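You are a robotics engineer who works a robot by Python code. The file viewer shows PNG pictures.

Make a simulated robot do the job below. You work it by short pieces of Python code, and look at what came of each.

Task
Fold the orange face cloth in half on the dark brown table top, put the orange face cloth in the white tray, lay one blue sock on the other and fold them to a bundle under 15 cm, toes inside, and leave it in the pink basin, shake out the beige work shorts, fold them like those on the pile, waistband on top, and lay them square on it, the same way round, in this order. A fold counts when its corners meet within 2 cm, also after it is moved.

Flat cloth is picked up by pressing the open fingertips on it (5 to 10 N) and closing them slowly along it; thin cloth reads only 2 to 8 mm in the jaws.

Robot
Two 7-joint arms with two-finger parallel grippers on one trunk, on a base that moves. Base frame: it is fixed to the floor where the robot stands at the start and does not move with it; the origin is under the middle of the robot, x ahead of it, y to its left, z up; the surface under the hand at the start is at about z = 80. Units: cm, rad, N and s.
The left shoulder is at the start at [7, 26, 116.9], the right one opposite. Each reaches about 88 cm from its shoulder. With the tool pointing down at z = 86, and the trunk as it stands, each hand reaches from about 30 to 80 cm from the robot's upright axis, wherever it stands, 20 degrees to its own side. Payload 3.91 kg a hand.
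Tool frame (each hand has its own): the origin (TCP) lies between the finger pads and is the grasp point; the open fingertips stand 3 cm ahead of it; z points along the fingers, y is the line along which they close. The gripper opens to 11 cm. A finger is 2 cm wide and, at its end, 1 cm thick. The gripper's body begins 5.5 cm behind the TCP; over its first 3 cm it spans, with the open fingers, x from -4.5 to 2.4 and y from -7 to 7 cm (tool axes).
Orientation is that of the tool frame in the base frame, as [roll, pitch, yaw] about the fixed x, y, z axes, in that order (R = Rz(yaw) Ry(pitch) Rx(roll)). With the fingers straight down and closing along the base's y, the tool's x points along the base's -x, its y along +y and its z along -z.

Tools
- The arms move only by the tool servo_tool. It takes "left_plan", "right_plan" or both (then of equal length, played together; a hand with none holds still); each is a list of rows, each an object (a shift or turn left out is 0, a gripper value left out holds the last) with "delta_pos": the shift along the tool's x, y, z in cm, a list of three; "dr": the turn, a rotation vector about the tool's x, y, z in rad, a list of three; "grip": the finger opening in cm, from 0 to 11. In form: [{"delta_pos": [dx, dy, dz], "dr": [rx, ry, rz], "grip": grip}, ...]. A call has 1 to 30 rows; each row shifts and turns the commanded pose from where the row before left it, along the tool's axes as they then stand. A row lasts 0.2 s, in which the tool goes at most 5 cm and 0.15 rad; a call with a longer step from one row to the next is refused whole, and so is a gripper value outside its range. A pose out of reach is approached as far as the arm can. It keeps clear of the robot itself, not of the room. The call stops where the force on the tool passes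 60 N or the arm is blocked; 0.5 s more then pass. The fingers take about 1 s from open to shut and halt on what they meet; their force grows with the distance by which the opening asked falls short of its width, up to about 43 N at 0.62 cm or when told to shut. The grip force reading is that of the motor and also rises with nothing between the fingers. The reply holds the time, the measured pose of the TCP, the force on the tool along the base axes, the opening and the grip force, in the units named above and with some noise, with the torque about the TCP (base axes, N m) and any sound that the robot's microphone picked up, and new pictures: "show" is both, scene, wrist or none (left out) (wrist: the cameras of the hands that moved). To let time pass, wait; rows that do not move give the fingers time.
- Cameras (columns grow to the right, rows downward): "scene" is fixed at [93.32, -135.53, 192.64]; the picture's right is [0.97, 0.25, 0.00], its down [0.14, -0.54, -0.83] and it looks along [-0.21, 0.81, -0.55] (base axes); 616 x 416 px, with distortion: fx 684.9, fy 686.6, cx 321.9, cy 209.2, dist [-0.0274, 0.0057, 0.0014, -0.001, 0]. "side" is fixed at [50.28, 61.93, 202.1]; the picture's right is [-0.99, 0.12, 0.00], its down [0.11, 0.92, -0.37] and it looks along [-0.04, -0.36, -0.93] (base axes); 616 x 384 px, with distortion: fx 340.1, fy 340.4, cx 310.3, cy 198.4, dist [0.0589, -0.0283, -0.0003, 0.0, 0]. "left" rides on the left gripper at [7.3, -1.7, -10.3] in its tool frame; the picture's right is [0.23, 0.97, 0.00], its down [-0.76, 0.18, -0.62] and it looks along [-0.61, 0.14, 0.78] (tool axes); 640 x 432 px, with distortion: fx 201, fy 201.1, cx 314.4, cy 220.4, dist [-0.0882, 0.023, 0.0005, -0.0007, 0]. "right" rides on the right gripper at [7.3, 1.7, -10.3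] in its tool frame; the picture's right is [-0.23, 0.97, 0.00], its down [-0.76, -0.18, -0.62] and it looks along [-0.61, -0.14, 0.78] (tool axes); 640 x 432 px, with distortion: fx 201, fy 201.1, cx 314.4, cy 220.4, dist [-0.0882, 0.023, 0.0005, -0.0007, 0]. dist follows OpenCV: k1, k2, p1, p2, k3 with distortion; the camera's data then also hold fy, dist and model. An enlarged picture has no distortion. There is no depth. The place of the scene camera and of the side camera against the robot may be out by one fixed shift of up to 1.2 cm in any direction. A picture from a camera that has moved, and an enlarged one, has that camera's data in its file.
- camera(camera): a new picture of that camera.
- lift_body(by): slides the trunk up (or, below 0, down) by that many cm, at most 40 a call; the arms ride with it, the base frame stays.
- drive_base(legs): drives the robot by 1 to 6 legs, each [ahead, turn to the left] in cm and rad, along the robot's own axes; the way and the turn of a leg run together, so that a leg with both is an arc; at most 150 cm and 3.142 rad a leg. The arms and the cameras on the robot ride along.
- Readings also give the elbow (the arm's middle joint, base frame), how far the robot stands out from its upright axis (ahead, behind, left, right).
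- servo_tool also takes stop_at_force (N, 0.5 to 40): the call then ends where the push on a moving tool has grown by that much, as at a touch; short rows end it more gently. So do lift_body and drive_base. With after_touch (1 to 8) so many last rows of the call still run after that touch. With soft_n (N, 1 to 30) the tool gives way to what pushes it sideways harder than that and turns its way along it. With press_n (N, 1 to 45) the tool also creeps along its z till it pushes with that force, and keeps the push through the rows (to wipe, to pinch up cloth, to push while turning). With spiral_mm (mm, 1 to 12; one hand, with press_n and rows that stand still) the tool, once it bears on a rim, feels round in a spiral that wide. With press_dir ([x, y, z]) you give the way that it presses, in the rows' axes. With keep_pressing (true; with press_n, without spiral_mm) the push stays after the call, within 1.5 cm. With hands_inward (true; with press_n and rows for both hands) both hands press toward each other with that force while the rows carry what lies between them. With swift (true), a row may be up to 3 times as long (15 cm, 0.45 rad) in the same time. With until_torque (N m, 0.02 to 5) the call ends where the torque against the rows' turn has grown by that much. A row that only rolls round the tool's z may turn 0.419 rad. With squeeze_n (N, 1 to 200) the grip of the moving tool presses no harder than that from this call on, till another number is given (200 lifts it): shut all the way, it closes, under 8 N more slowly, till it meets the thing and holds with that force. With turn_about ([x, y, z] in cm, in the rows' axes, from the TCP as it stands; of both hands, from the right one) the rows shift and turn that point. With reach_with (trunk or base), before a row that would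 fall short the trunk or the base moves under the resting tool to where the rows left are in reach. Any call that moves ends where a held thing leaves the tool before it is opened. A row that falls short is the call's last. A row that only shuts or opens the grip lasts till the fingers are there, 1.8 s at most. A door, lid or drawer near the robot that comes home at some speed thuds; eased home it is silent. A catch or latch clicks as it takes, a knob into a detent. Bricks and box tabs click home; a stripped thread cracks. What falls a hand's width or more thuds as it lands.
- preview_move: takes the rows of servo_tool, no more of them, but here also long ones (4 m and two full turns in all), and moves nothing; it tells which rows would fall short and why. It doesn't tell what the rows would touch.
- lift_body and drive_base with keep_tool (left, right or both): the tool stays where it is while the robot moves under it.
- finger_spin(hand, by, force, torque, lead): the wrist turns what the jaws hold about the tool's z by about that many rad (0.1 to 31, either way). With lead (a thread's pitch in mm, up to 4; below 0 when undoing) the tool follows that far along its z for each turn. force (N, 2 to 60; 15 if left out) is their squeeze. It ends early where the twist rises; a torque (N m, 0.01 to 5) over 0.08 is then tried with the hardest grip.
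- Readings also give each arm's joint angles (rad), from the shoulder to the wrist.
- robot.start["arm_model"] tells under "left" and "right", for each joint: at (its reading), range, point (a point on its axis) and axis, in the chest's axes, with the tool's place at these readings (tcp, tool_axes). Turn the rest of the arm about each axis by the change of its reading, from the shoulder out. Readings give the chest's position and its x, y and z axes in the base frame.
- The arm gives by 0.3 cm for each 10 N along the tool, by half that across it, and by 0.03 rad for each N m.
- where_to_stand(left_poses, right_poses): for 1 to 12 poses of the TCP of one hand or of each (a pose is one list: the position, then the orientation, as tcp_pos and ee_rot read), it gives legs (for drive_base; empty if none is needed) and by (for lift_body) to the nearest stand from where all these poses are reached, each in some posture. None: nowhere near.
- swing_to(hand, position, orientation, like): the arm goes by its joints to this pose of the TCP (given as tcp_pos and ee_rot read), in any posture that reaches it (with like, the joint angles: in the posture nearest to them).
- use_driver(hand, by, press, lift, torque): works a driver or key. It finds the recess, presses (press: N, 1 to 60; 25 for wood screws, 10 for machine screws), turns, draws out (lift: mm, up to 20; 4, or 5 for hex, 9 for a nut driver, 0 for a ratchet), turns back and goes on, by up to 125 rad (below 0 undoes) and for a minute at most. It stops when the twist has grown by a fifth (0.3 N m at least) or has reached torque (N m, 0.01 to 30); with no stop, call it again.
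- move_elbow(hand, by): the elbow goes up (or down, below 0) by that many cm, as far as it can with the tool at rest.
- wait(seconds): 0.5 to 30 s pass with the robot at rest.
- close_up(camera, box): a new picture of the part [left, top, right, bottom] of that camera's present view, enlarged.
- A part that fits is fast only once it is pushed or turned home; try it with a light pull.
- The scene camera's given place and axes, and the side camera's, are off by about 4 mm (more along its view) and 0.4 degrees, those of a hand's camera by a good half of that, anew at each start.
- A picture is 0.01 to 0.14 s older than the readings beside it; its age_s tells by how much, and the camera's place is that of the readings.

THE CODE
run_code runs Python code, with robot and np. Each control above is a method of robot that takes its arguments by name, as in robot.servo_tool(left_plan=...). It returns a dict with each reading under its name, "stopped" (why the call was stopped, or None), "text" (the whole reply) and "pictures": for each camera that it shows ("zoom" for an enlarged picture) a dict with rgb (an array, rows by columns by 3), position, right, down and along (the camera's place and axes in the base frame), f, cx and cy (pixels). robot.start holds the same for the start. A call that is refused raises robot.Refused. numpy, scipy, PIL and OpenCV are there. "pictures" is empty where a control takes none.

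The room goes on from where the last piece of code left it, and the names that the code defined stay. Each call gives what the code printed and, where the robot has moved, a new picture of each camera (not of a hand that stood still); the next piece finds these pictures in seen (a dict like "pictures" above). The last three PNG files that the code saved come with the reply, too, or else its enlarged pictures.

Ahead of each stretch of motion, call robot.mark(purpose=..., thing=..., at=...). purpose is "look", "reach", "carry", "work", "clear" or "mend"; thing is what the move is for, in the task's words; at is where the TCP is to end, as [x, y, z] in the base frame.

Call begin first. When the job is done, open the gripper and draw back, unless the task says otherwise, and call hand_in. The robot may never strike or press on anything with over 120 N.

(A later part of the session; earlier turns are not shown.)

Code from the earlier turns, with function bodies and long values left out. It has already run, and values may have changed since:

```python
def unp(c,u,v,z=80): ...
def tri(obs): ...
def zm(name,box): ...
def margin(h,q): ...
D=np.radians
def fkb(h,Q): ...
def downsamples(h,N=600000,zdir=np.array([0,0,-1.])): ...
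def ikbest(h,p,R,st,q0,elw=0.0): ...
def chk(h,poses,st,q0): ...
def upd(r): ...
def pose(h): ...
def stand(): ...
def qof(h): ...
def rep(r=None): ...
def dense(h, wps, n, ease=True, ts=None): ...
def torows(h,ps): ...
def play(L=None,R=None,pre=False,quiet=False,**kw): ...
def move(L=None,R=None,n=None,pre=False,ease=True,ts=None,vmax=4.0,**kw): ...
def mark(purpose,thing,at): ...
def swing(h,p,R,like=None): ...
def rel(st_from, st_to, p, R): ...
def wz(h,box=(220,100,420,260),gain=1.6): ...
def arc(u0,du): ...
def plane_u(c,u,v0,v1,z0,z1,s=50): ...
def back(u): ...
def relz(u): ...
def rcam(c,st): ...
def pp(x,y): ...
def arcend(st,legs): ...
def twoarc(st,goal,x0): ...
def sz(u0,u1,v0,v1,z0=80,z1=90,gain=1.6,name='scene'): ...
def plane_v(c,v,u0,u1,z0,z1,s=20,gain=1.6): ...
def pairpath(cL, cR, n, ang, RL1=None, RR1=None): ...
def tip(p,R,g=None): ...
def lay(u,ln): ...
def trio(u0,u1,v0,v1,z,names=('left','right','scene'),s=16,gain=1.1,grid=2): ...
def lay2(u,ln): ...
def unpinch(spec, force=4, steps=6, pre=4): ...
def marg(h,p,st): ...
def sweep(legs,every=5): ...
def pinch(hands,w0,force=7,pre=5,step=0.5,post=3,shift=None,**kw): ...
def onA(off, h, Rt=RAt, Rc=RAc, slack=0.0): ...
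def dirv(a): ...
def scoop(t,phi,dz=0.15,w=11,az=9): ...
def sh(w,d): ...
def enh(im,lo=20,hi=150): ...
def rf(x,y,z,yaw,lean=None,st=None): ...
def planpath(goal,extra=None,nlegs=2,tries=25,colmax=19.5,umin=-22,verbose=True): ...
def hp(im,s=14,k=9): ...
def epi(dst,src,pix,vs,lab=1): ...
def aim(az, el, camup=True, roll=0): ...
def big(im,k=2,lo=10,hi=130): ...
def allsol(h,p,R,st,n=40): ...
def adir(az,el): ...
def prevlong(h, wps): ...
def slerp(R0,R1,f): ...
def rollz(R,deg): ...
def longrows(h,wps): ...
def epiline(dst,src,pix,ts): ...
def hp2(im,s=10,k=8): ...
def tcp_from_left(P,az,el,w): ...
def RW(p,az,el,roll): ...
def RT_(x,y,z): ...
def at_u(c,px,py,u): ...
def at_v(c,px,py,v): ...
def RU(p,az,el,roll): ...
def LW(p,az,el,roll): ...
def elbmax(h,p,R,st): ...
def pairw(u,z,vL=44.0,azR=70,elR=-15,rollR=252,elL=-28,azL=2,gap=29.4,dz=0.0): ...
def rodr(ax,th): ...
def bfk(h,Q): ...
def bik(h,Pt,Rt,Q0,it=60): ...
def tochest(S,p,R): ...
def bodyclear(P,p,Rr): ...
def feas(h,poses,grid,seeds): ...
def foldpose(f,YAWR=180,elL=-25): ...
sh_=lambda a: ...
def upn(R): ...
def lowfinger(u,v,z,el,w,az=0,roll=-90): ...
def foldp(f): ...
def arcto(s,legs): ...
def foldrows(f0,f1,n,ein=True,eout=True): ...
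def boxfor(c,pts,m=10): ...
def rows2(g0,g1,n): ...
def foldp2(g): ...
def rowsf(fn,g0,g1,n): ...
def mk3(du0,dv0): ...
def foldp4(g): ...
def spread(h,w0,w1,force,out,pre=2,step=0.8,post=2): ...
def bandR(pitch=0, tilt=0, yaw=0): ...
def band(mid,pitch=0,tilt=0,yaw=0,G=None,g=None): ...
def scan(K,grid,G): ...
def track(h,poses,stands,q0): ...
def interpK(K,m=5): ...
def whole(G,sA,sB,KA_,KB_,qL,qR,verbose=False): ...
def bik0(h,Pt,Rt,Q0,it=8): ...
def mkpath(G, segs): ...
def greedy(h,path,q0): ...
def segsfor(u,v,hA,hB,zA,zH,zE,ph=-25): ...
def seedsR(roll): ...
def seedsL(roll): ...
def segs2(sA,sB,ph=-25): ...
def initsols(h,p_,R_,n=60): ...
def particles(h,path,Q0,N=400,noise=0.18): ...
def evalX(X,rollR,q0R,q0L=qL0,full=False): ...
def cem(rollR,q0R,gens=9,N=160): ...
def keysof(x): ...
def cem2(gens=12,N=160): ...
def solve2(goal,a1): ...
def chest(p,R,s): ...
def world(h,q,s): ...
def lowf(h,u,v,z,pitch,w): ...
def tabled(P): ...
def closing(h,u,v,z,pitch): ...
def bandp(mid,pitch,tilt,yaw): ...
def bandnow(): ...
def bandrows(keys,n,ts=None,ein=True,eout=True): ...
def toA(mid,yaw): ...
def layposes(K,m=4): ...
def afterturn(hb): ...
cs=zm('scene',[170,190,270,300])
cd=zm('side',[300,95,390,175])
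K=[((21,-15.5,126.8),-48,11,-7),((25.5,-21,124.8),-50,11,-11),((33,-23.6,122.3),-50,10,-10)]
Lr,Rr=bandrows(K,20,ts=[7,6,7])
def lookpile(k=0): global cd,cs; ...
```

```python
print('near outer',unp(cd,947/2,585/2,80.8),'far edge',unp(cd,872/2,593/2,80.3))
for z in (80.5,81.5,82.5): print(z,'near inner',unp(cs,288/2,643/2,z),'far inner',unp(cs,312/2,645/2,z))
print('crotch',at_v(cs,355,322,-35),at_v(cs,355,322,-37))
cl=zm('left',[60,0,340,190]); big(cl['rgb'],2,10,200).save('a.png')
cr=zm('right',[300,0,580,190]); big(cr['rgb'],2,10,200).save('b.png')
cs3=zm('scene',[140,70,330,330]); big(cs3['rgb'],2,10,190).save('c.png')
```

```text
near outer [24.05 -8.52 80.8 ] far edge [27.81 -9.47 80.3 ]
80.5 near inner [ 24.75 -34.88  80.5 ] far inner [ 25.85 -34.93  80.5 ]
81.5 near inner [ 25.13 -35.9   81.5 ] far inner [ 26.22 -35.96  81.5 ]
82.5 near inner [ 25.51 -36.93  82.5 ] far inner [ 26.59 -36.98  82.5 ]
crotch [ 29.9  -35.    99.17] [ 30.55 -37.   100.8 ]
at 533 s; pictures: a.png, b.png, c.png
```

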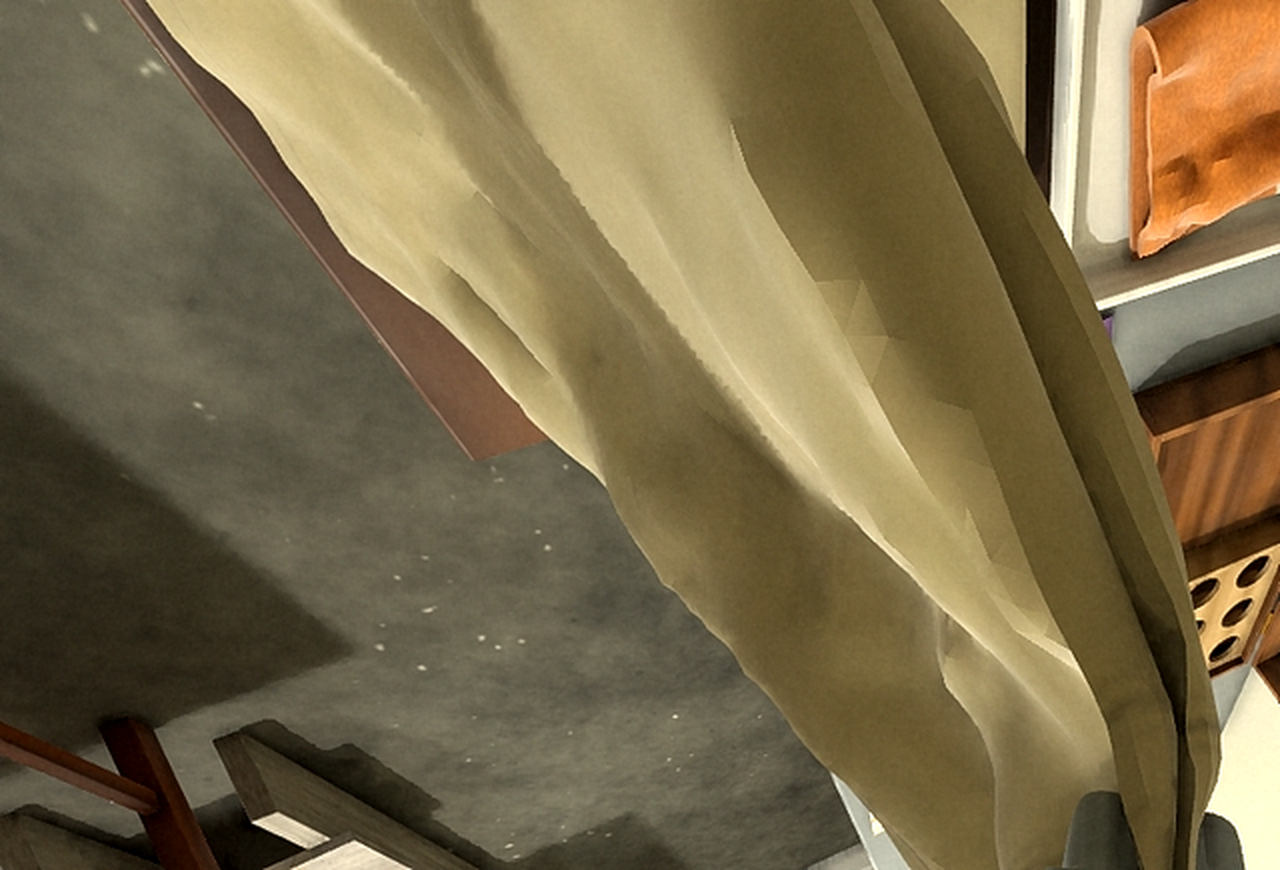

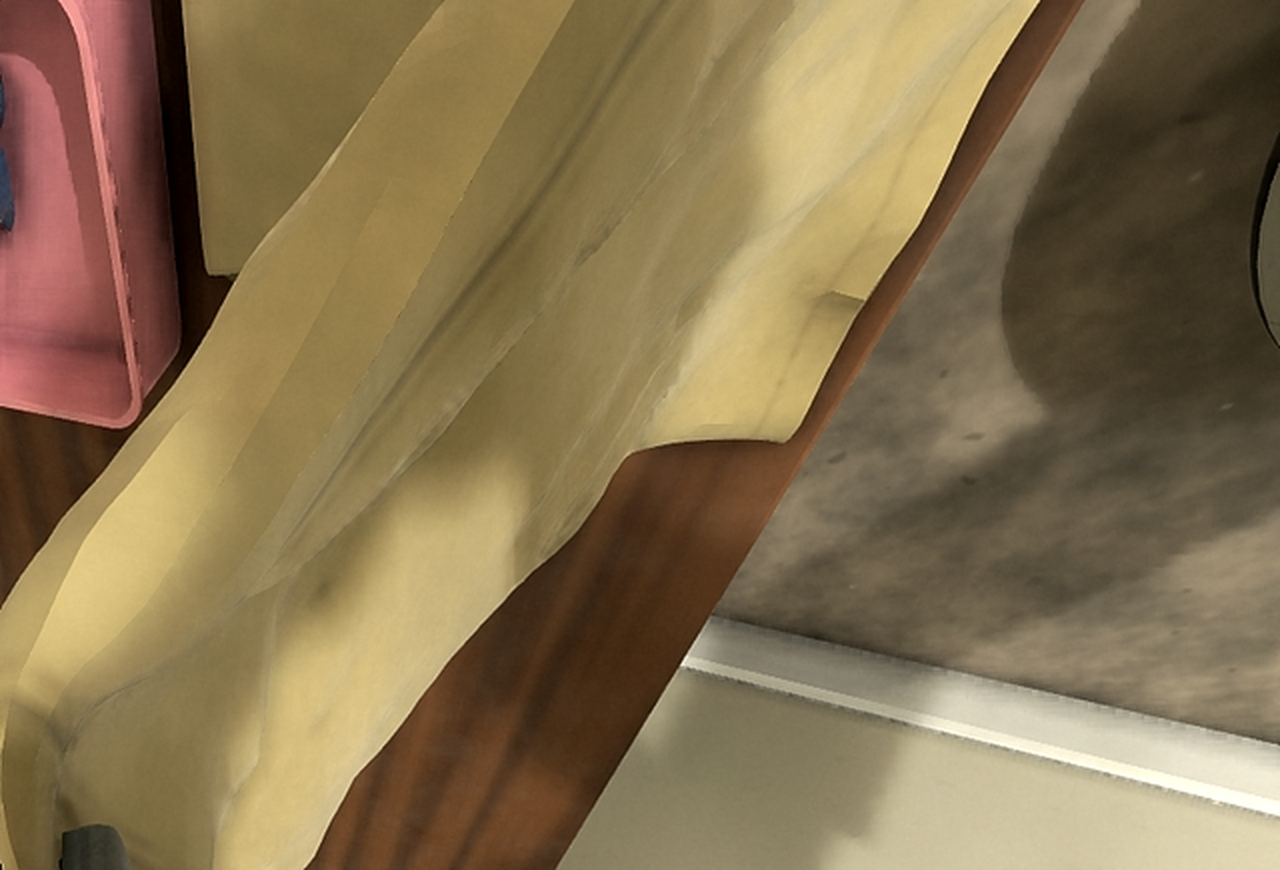

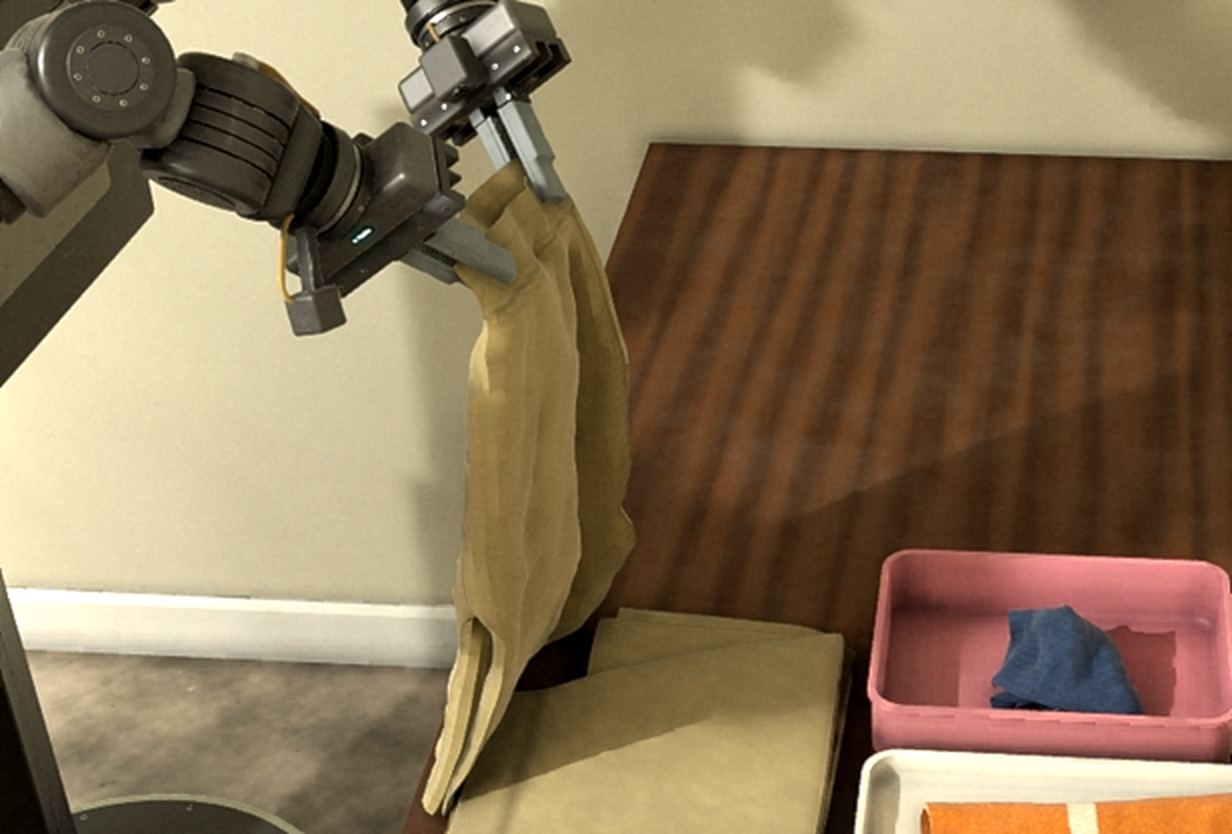

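```python
Lr,Rr=bandrows([((38,-25.3,122.8),-50,10,-10),((42.5,-26.6,122),-50,9,-9)],10); r=play(Lr,Rr,pre=True)
if 'every row' in r['text']:
    mark('work','beige work shorts',Lr[-1][0])
    play(Lr,Rr); print(bandnow()); lookpile()
```

```text
every row is in reach
{'left_plan': (np.float64(1.32), np.float64(0.008), 10), 'right_plan': (np.float64(1.36), np.float64(0.008), 10)}
left joints allow a turn about the tool's z of: [4.887, -2.793] | right joints allow a turn about the tool's z of: [2.443, -4.014]
L [ 41.29 -19.48 123.55] z [ 0.5  -0.6  -0.63] yaw -92 open 0.62 gf 12.5 F [-0.68 -0.38 -0.4 ] q [ 2.07 -0.04 -1.74  1.16 -0.79  0.1   1.23] el [ 17.4  17.4 137.6]
R [ 40.52 -33.5  124.34] z [ 0.56  0.5  -0.66] yaw 89 open 0.61 gf 16.5 F [ 0.54 -0.92 -1.2 ] q [ 2.01  0.81 -1.53  1.43 -1.1   0.33  0.6 ] el [  5.17 -54.47 132.1 ]
stand -23.9 -1.3 -3.8 z 119.9 t 537.3
[ 42.48 -26.62 122.05 -49.98   8.72  -8.93]
at 538 s; pictures: scene, right, left, side, a.png, b.png
```

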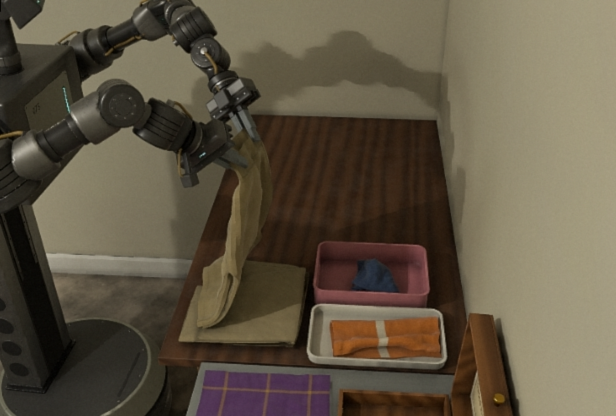

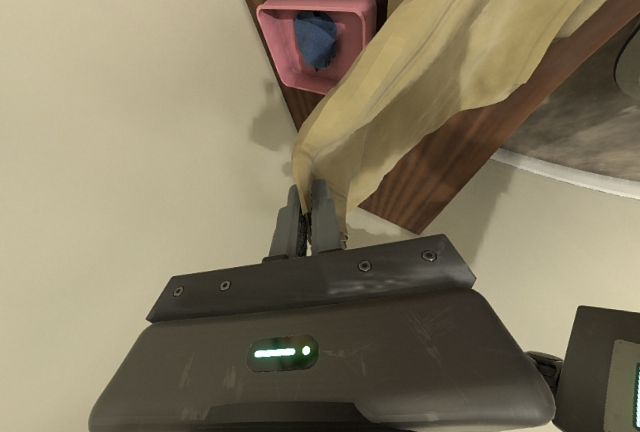

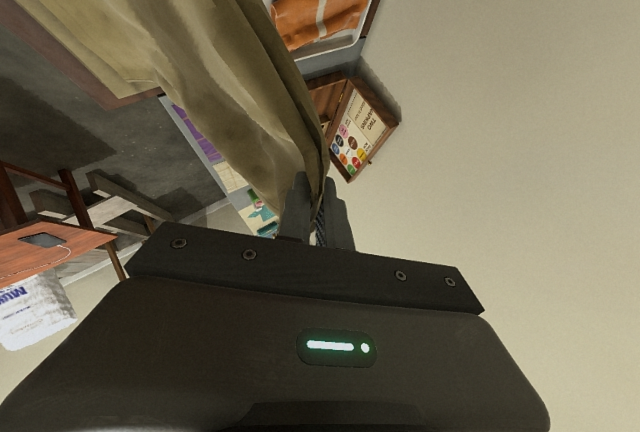

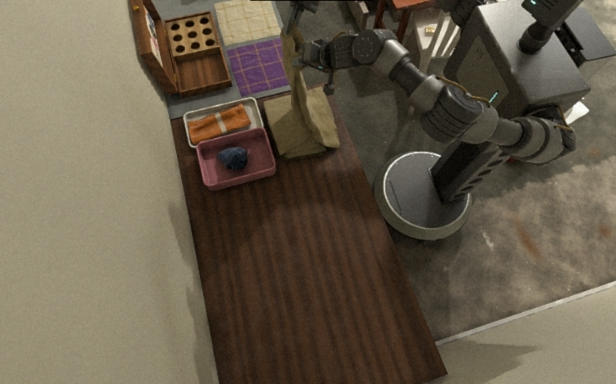

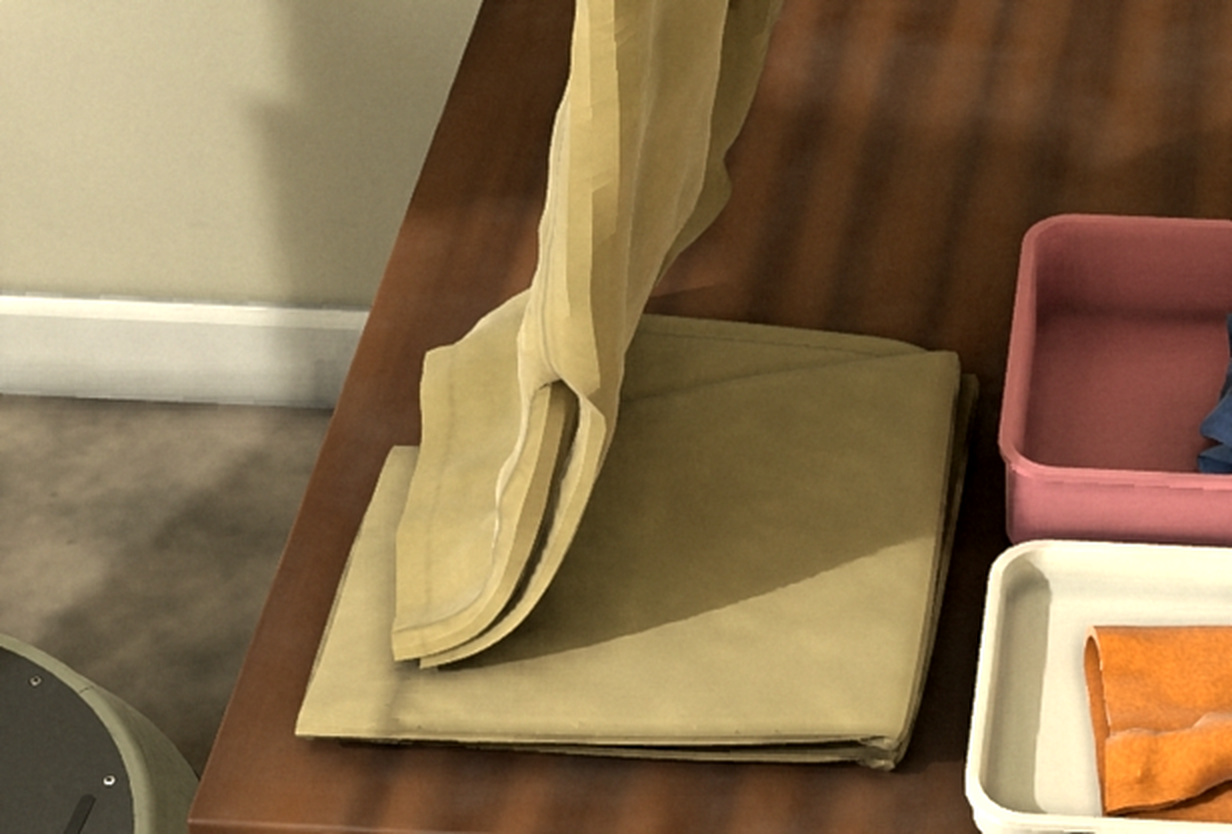

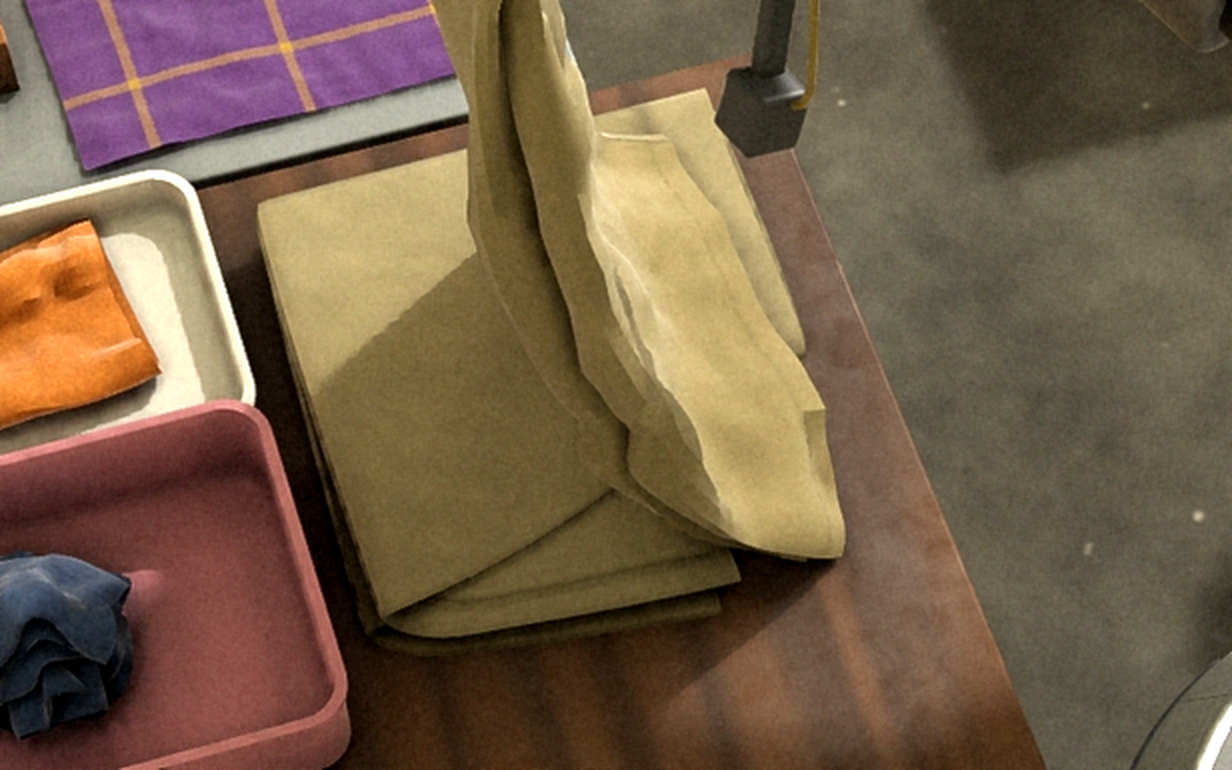

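```python
print('near inner',tri([(cs,394/2,660/2),(cd,667/2,136/2)]))
print('far inner',unp(cs,420/2,668/2,82.3))
print('near outer',tri([(cs,427/2,352/2),(cd,843/2,555/2)]),unp(cd,843/2,555/2,81))
print('far outer?',unp(cd,805/2,560/2,80.5))
print('hem kink',unp(cd,824/2,410/2,82))
cd3=zm('side',[305,135,345,160]); big(cd3['rgb'],2,0,140).save('a.png')
cr=zm('right',[440,0,640,135]); big(cr['rgb'],2,10,200).save('b.png')
```

```text
near inner (array([ 30.27, -38.24,  83.15]), [np.float64(0.3126474078131627), np.float64(0.3126474078131556)])
far inner [ 31.56 -37.86  82.3 ]
near outer (array([ 27.16, -12.86,  79.18]), [np.float64(1.0260751185401855), np.float64(1.0260751185401635)]) [ 28.7 -11.7  81. ]
far outer? [ 30.57 -12.27  80.5 ]
hem kink [ 27.07 -19.78  82.  ]
at 538 s; pictures: a.png, b.png
```

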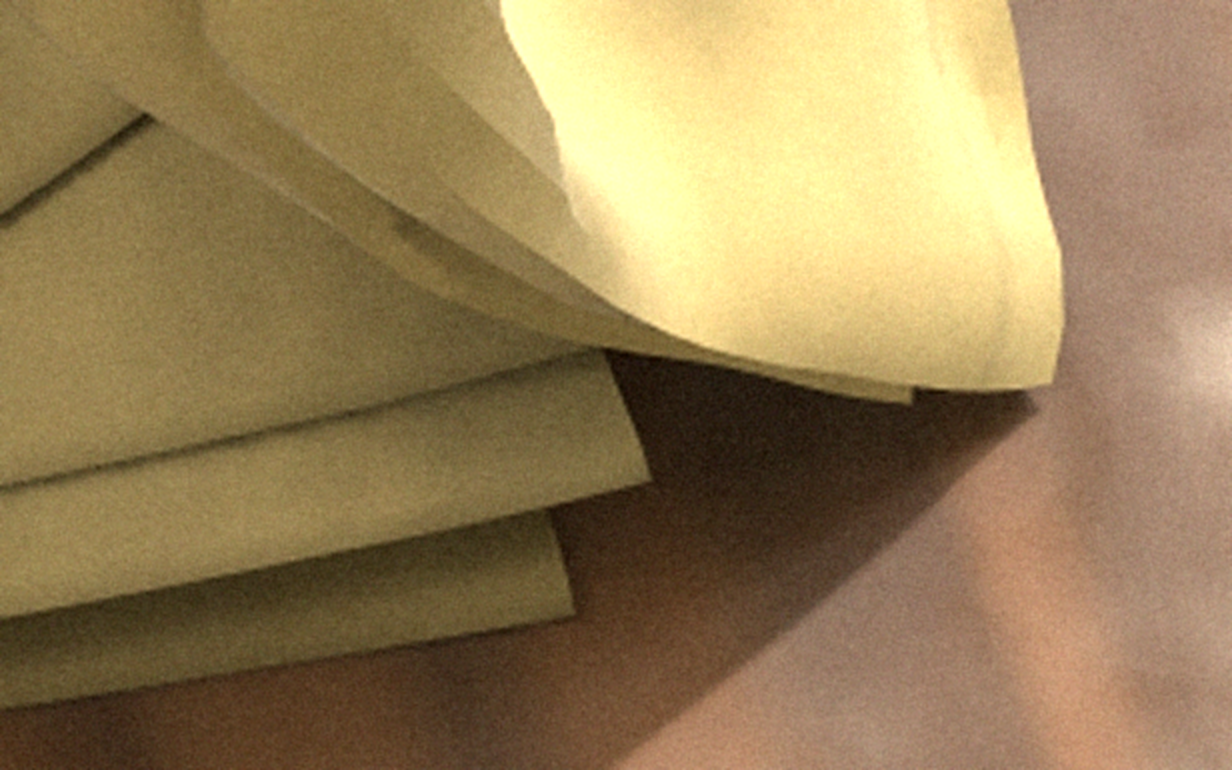

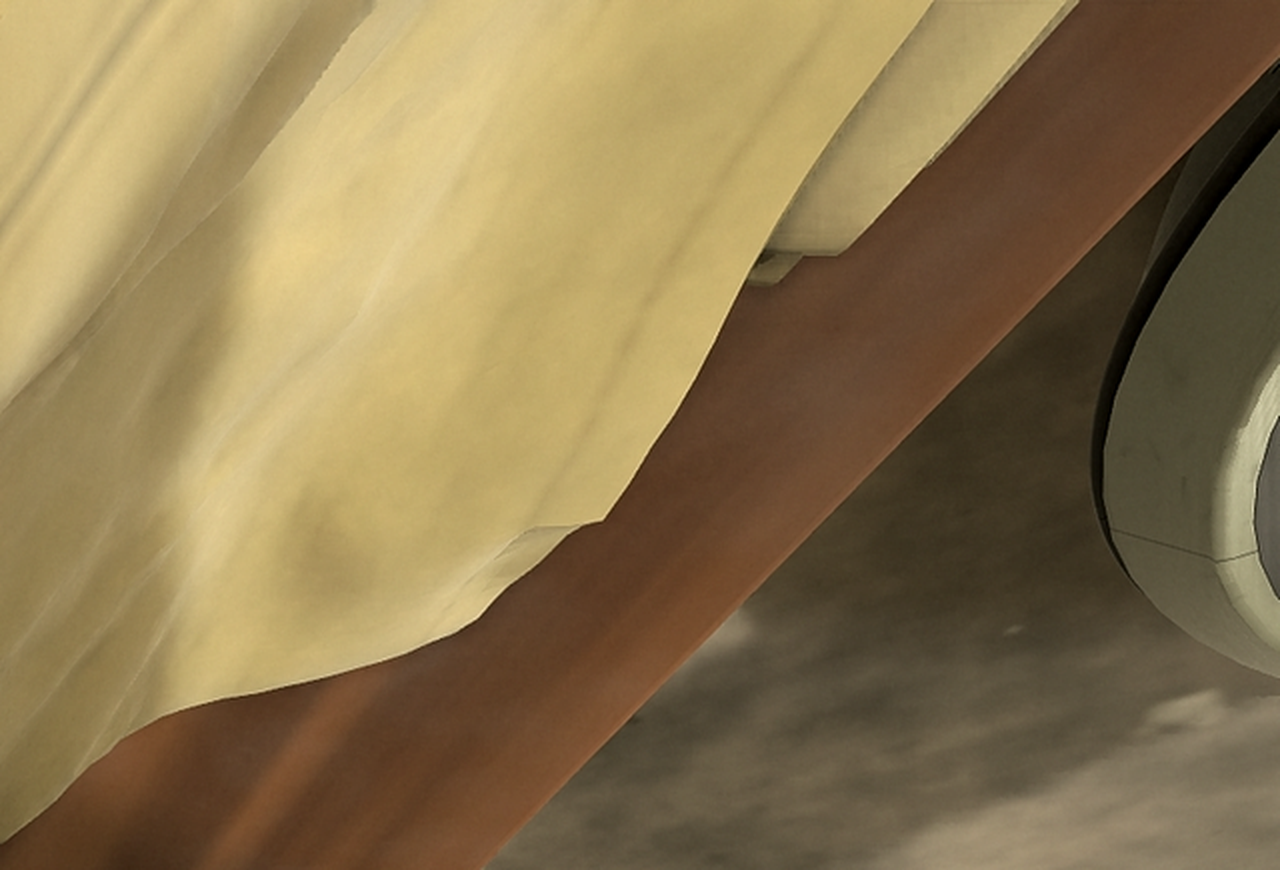

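```python
st=stand()
for k in [((46.6,-26.2,122),-62,9,-12),((47,-26.2,121.5),-72,9,-12),((47.2,-26.2,121.5),-85,9,-12)]:
    Lr,Rr=bandrows([k],8); print(k); r=play(Lr,Rr,pre=True)
KEND=[((48,-27,120),-88,9,-12),((48,-28,114),-70,5,-6),((49.5,-31.4,108.5),-45,0,0),((44,-31.4,102),-36,0,0),((36,-31.4,94),-30,0,0),((30,-31.4,85),-27,0,1)]
PP=layposes([(bandnow()[:3],*bandnow()[3:])]+KEND,3)
for leg in [(6,-6),(9,-8),(12,-8),(12,-14),(15,-10)]:
    sB=(*arcto(st,[[leg[0],D(leg[1])]]),120); out=[]
    for i,h in enumerate(('left','right')):
        o=greedy(h,[chest(p[i][0],p[i][1],sB) for p in PP],qof(h)); out.append('%s %.2f'%(sh_([m for _,m in o]),min(m for _,m in o)))
    print(leg,out)
```

```text
((46.6, -26.2, 122), -62, 9, -12)
every row is in reach
{'left_plan': (np.float64(0.82), np.float64(0.036), 8), 'right_plan': (np.float64(0.65), np.float64(0.036), 8)}
((47, -26.2, 121.5), -72, 9, -12)
left hand would fall short: row 7 (row 7: joint 2 at its end (1 is at the shoulder); short by 0.5 cm and 0.035 rad; the last pose is in reach with the trunk moved by 10.0 cm; with reach_with the robot looks for a place from which the rows are in reach)
{'left_plan': (np.float64(0.98), np.float64(0.063), 8), 'right_plan': (np.float64(0.75), np.float64(0.063), 8)}
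((47.2, -26.2, 121.5), -85, 9, -12)
left hand would fall short: row 5, 6, 7, 8 (row 5: the arm would meet the robot's body; short by 0.7 cm and 0.07 rad; no clear posture reaches the last pose from here; it does with the base 10.0 cm ahead and 0.0 to the left and the trunk moved by 15.0; with reach_with the robot looks for a place from which the rows are in reach)
{'left_plan': (np.float64(1.14), np.float64(0.099), 8), 'right_plan': (np.float64(0.83), np.float64(0.099), 8)}
(6, -6) ['###+###########++.# -1.00', '################### 0.20']
(9, -8) ['##############+.... -1.00', '################### 0.37']
(12, -8) ['#############+..... -1.00', '################### 0.38']
(12, -14) ['##############..... -1.00', '################### 0.43']
(15, -10) ['#############+..... -1.00', '################### 0.40']
at 538 s; pictures: scene, side
```

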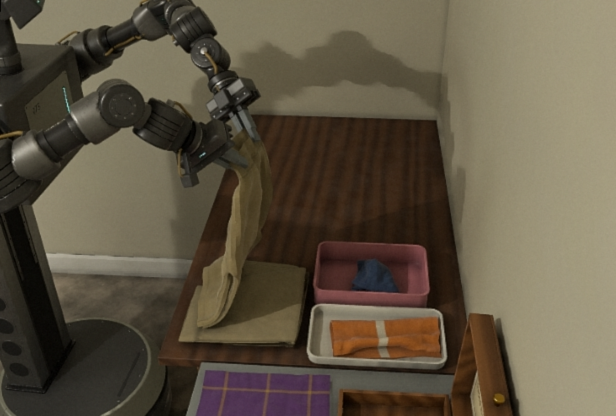

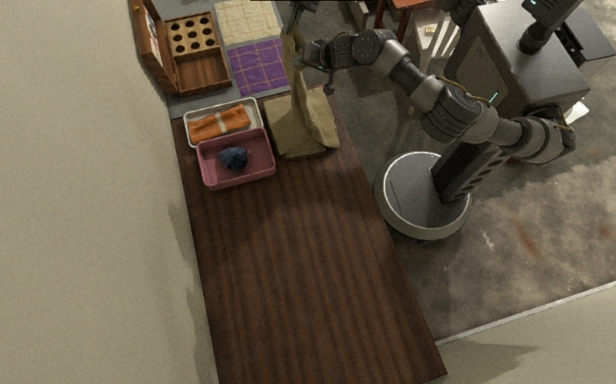

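```python
Lr,Rr=bandrows([((46.8,-26.2,122),-65,9,-12)],8); r=play(Lr,Rr,pre=True)
if 'every row' in r['text']:
    mark('work','beige work shorts',Lr[-1][0])
    play(Lr,Rr); print(bandnow()); lookpile()
    cd3=zm('side',[300,132,345,160]); big(cd3['rgb'],2,0,170).save('c.png')
```

```text
every row is in reach
{'left_plan': (np.float64(0.88), np.float64(0.044), 8), 'right_plan': (np.float64(0.69), np.float64(0.044), 8)}
left joints allow a turn about the tool's z of: [4.887, -0.349] | right joints allow a turn about the tool's z of: [2.618, -4.189]
L [ 46.73 -19.07 123.97] z [ 0.27 -0.6  -0.75] yaw -98 open 0.62 gf 12.6 F [-0.72 -0.07 -1.1 ] q [ 2.01 -0.37 -2.25  0.29 -0.57  1.03  1.28] el [ 15.34   6.39 133.  ]
R [ 44.96 -33.07 124.26] z [ 0.41  0.49 -0.77] yaw 83 open 0.6 gf 16.6 F [ 0.76 -0.85 -1.  ] q [ 2.08  0.51 -1.77  0.88 -1.23  0.65  0.54] el [ 10.41 -45.49 136.3 ]
stand -23.9 -1.3 -3.8 z 119.9 t 541.0
[ 46.88 -26.23 121.89 -64.78   8.95 -11.8 ]
at 543 s; pictures: scene, right, left, side, a.png, b.png, c.png
```

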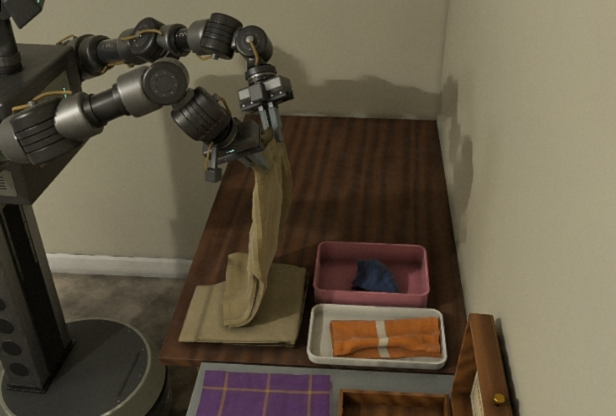

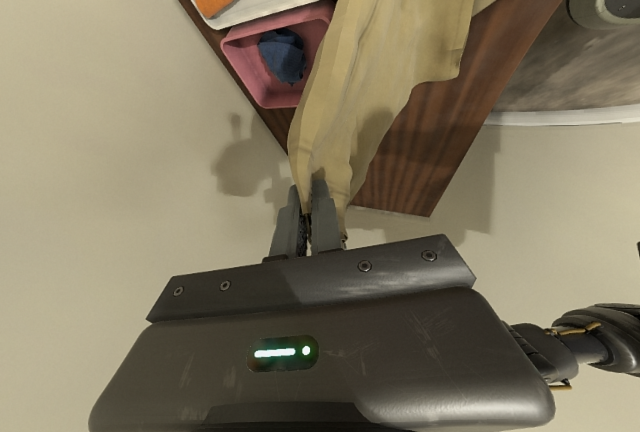

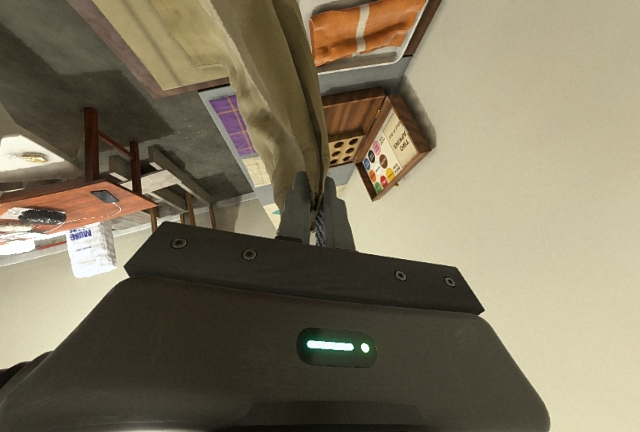

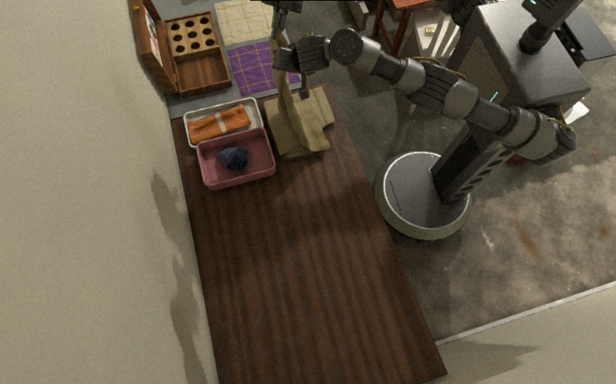

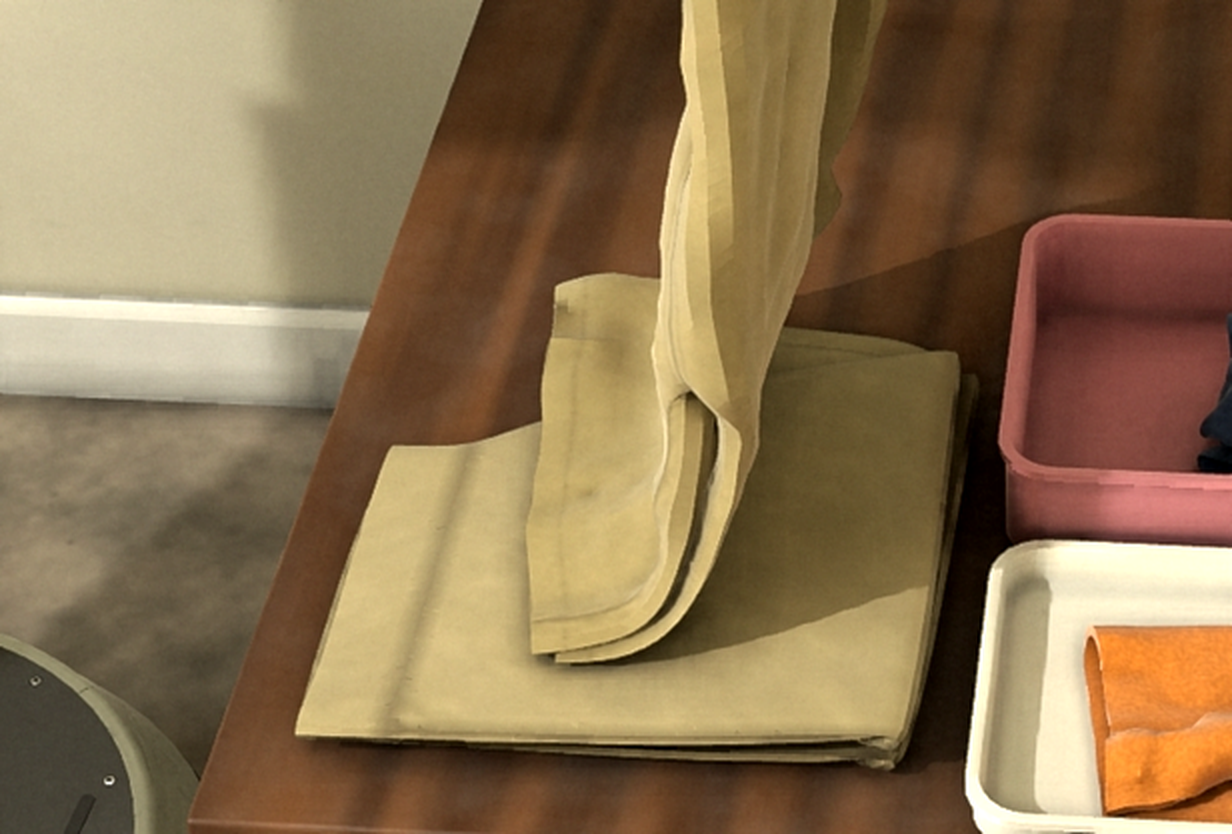

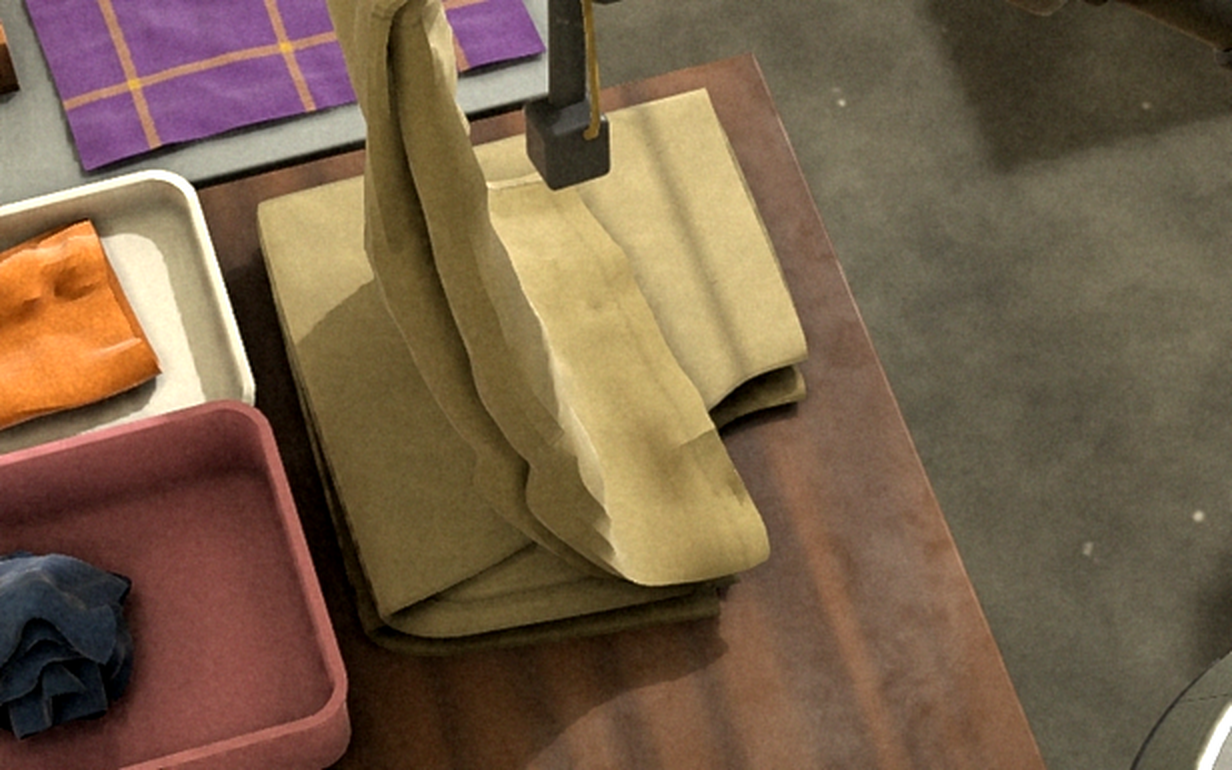

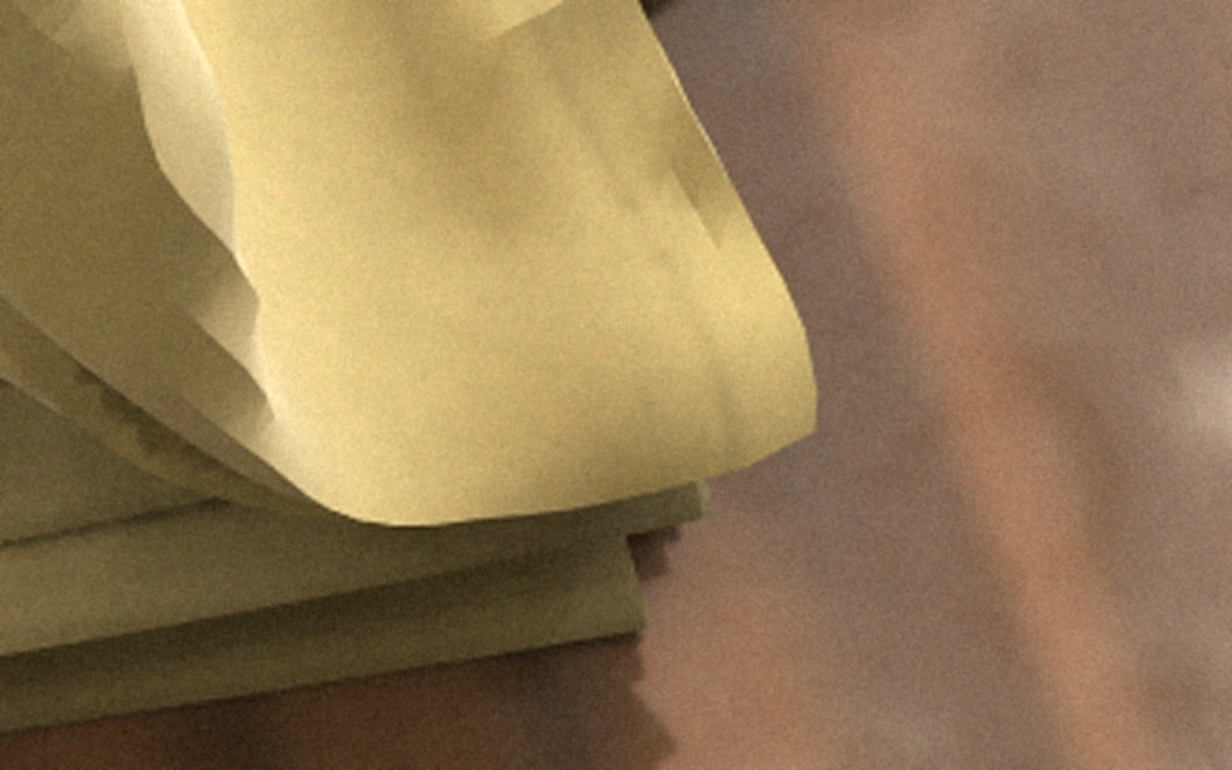

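```python
print('near inner',unp(cs,532/2,655/2,82.9),'far inner',unp(cs,556/2,662/2,82.4))
print('near outer',tri([(cs,555/2,287/2),(cd,768/2,557/2)]))
print('hem mid',tri([(cs,552/2,338/2),(cd,716/2,428/2)]),tri([(cs,527/2,520/2),(cd,628/2,258/2)]))
print('crotch',at_v(cs,686,392,-38),at_v(cs,686,392,-39.5))
cr=zm('right',[400,0,520,100]); big(cr['rgb'],2,10,200).save('a.png')
cl=zm('left',[90,0,290,135]); big(cl['rgb'],2,10,200).save('b.png')
```

```text
near inner [ 36.44 -37.34  82.9 ] far inner [ 37.43 -37.18  82.4 ]
near outer (array([ 32.81, -11.72,  82.97]), [np.float64(0.12380547777866469), np.float64(0.12380547777866914)])
hem mid (array([ 33.81, -18.43,  85.26]), [np.float64(0.16850655929113928), np.float64(0.16850655929114305)]) (array([ 34.84, -30.35,  84.43]), [np.float64(0.16753393842944506), np.float64(0.16753393842944286)])
crotch [ 44.24 -38.    98.71] [ 44.54 -39.5   99.97]
at 548 s; pictures: a.png, b.png
```

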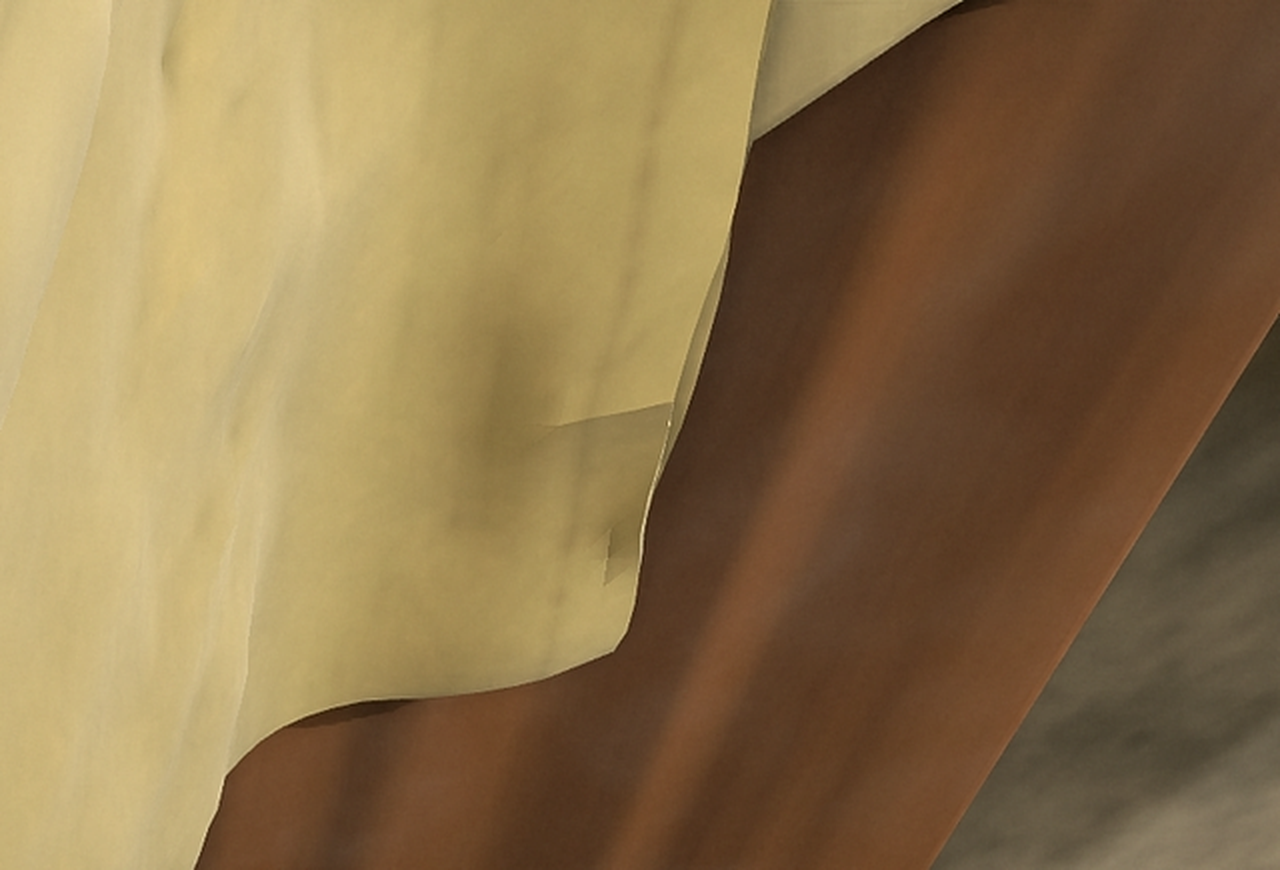

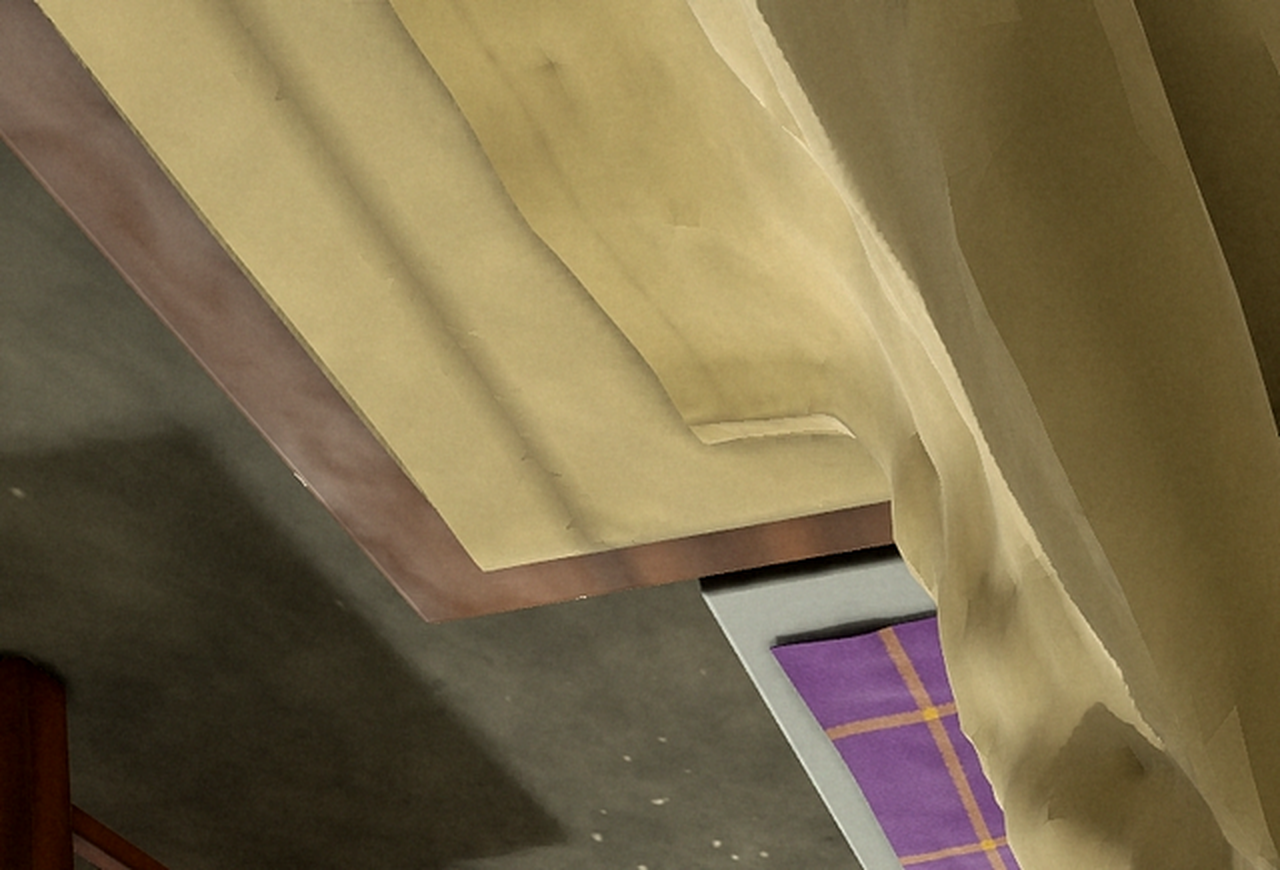

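```python
print('inseam',[unp(cl,x/2,y/2,z) for x,y,z in [(708,444,82.8),(780,437,82.9),(850,436,83.3)]])
print('pile right edge',[unp(cl,x/2,y/2,82.2) for x,y in [(485,571),(890,500)]],'pile band',unp(cl,35/2,0,82.2))
print('hem',[unp(cl,x/2,y/2,z) for x,y,z in [(690,425,83.2),(600,305,83.8),(525,225,84.4),(390,0,84.6)]])
print('side edge',[unp(cd3,x/2,y/2,z) for x,y,z in [(815,430,83),(700,480,83.2),(560,515,83.5),(420,525,84)]])
print('side edge (right cam)',[unp(cr,x/2,y/2,z) for x,y,z in [(615,652,83),(500,690,83.2),(400,698,83.5)]])
```

```text
inseam [array([ 35.72, -38.18,  82.8 ]), array([ 38.07, -38.24,  82.9 ]), array([ 40.35, -38.27,  83.3 ])]
pile right edge [array([ 26.28, -41.6 ,  82.2 ]), array([ 40.76, -41.47,  82.2 ])] pile band [ 26.19 -26.93  82.2 ]
hem [array([ 35.55, -37.25,  83.2 ]), array([ 34.95, -33.3 ,  83.8 ]), array([ 34.31, -30.92,  84.4 ]), array([ 34.18, -26.42,  84.6 ])]
side edge [array([ 32.9 , -11.61,  83.  ]), array([ 34.81, -11.22,  83.2 ]), array([ 36.99, -11.11,  83.5 ]), array([ 39.06, -11.28,  84.  ])]
side edge (right cam) [array([ 33.13, -10.68,  83.  ]), array([ 35.43, -10.11,  83.2 ]), array([ 37.72, -10.37,  83.5 ])]
at 548 s; pictures: none, as the robot has not moved
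```

```python
Lr,Rr=bandrows([((35.8,-23.2,123.3),-58,12,-20)],10); r=play(Lr,Rr,pre=True)
if 'every row' in r['text']:
    mark('mend','beige work shorts',Lr[-1][0])
    play(Lr,Rr); print(bandnow()); lookpile()
    cl=zm('left',[40,0,340,200]); big(cl['rgb'],2,10,200).save('c.png')
```

```text
every row is in reach
{'left_plan': (np.float64(1.43), np.float64(0.023), 10), 'right_plan': (np.float64(1.68), np.float64(0.023), 10)}
left joints allow a turn about the tool's z of: [4.712, -2.269] | right joints allow a turn about the tool's z of: [1.92, -4.189]
L [ 36.45 -15.79 124.79] z [ 0.25 -0.7  -0.67] yaw -103 open 0.62 gf 12.6 F [-0.74 -0.17 -0.8 ] q [ 2.1   0.12 -1.72  1.32 -0.72  0.36  1.22] el [ 17.4  23.4 138.9]
R [ 32.72 -29.47 126.11] z [ 0.54  0.38 -0.75] yaw 77 open 0.61 gf 17.0 F [ 0.76 -0.85 -1.4 ] q [ 2.17  0.82 -1.55  1.76 -1.23  0.24  1.14] el [  2.7  -54.63 136.  ]
stand -23.9 -1.3 -3.8 z 119.9 t 554.6
[ 35.77 -23.12 123.35 -58.32  12.39 -20.09]
at 556 s; pictures: scene, right, left, side, a.png, b.png, c.png
```

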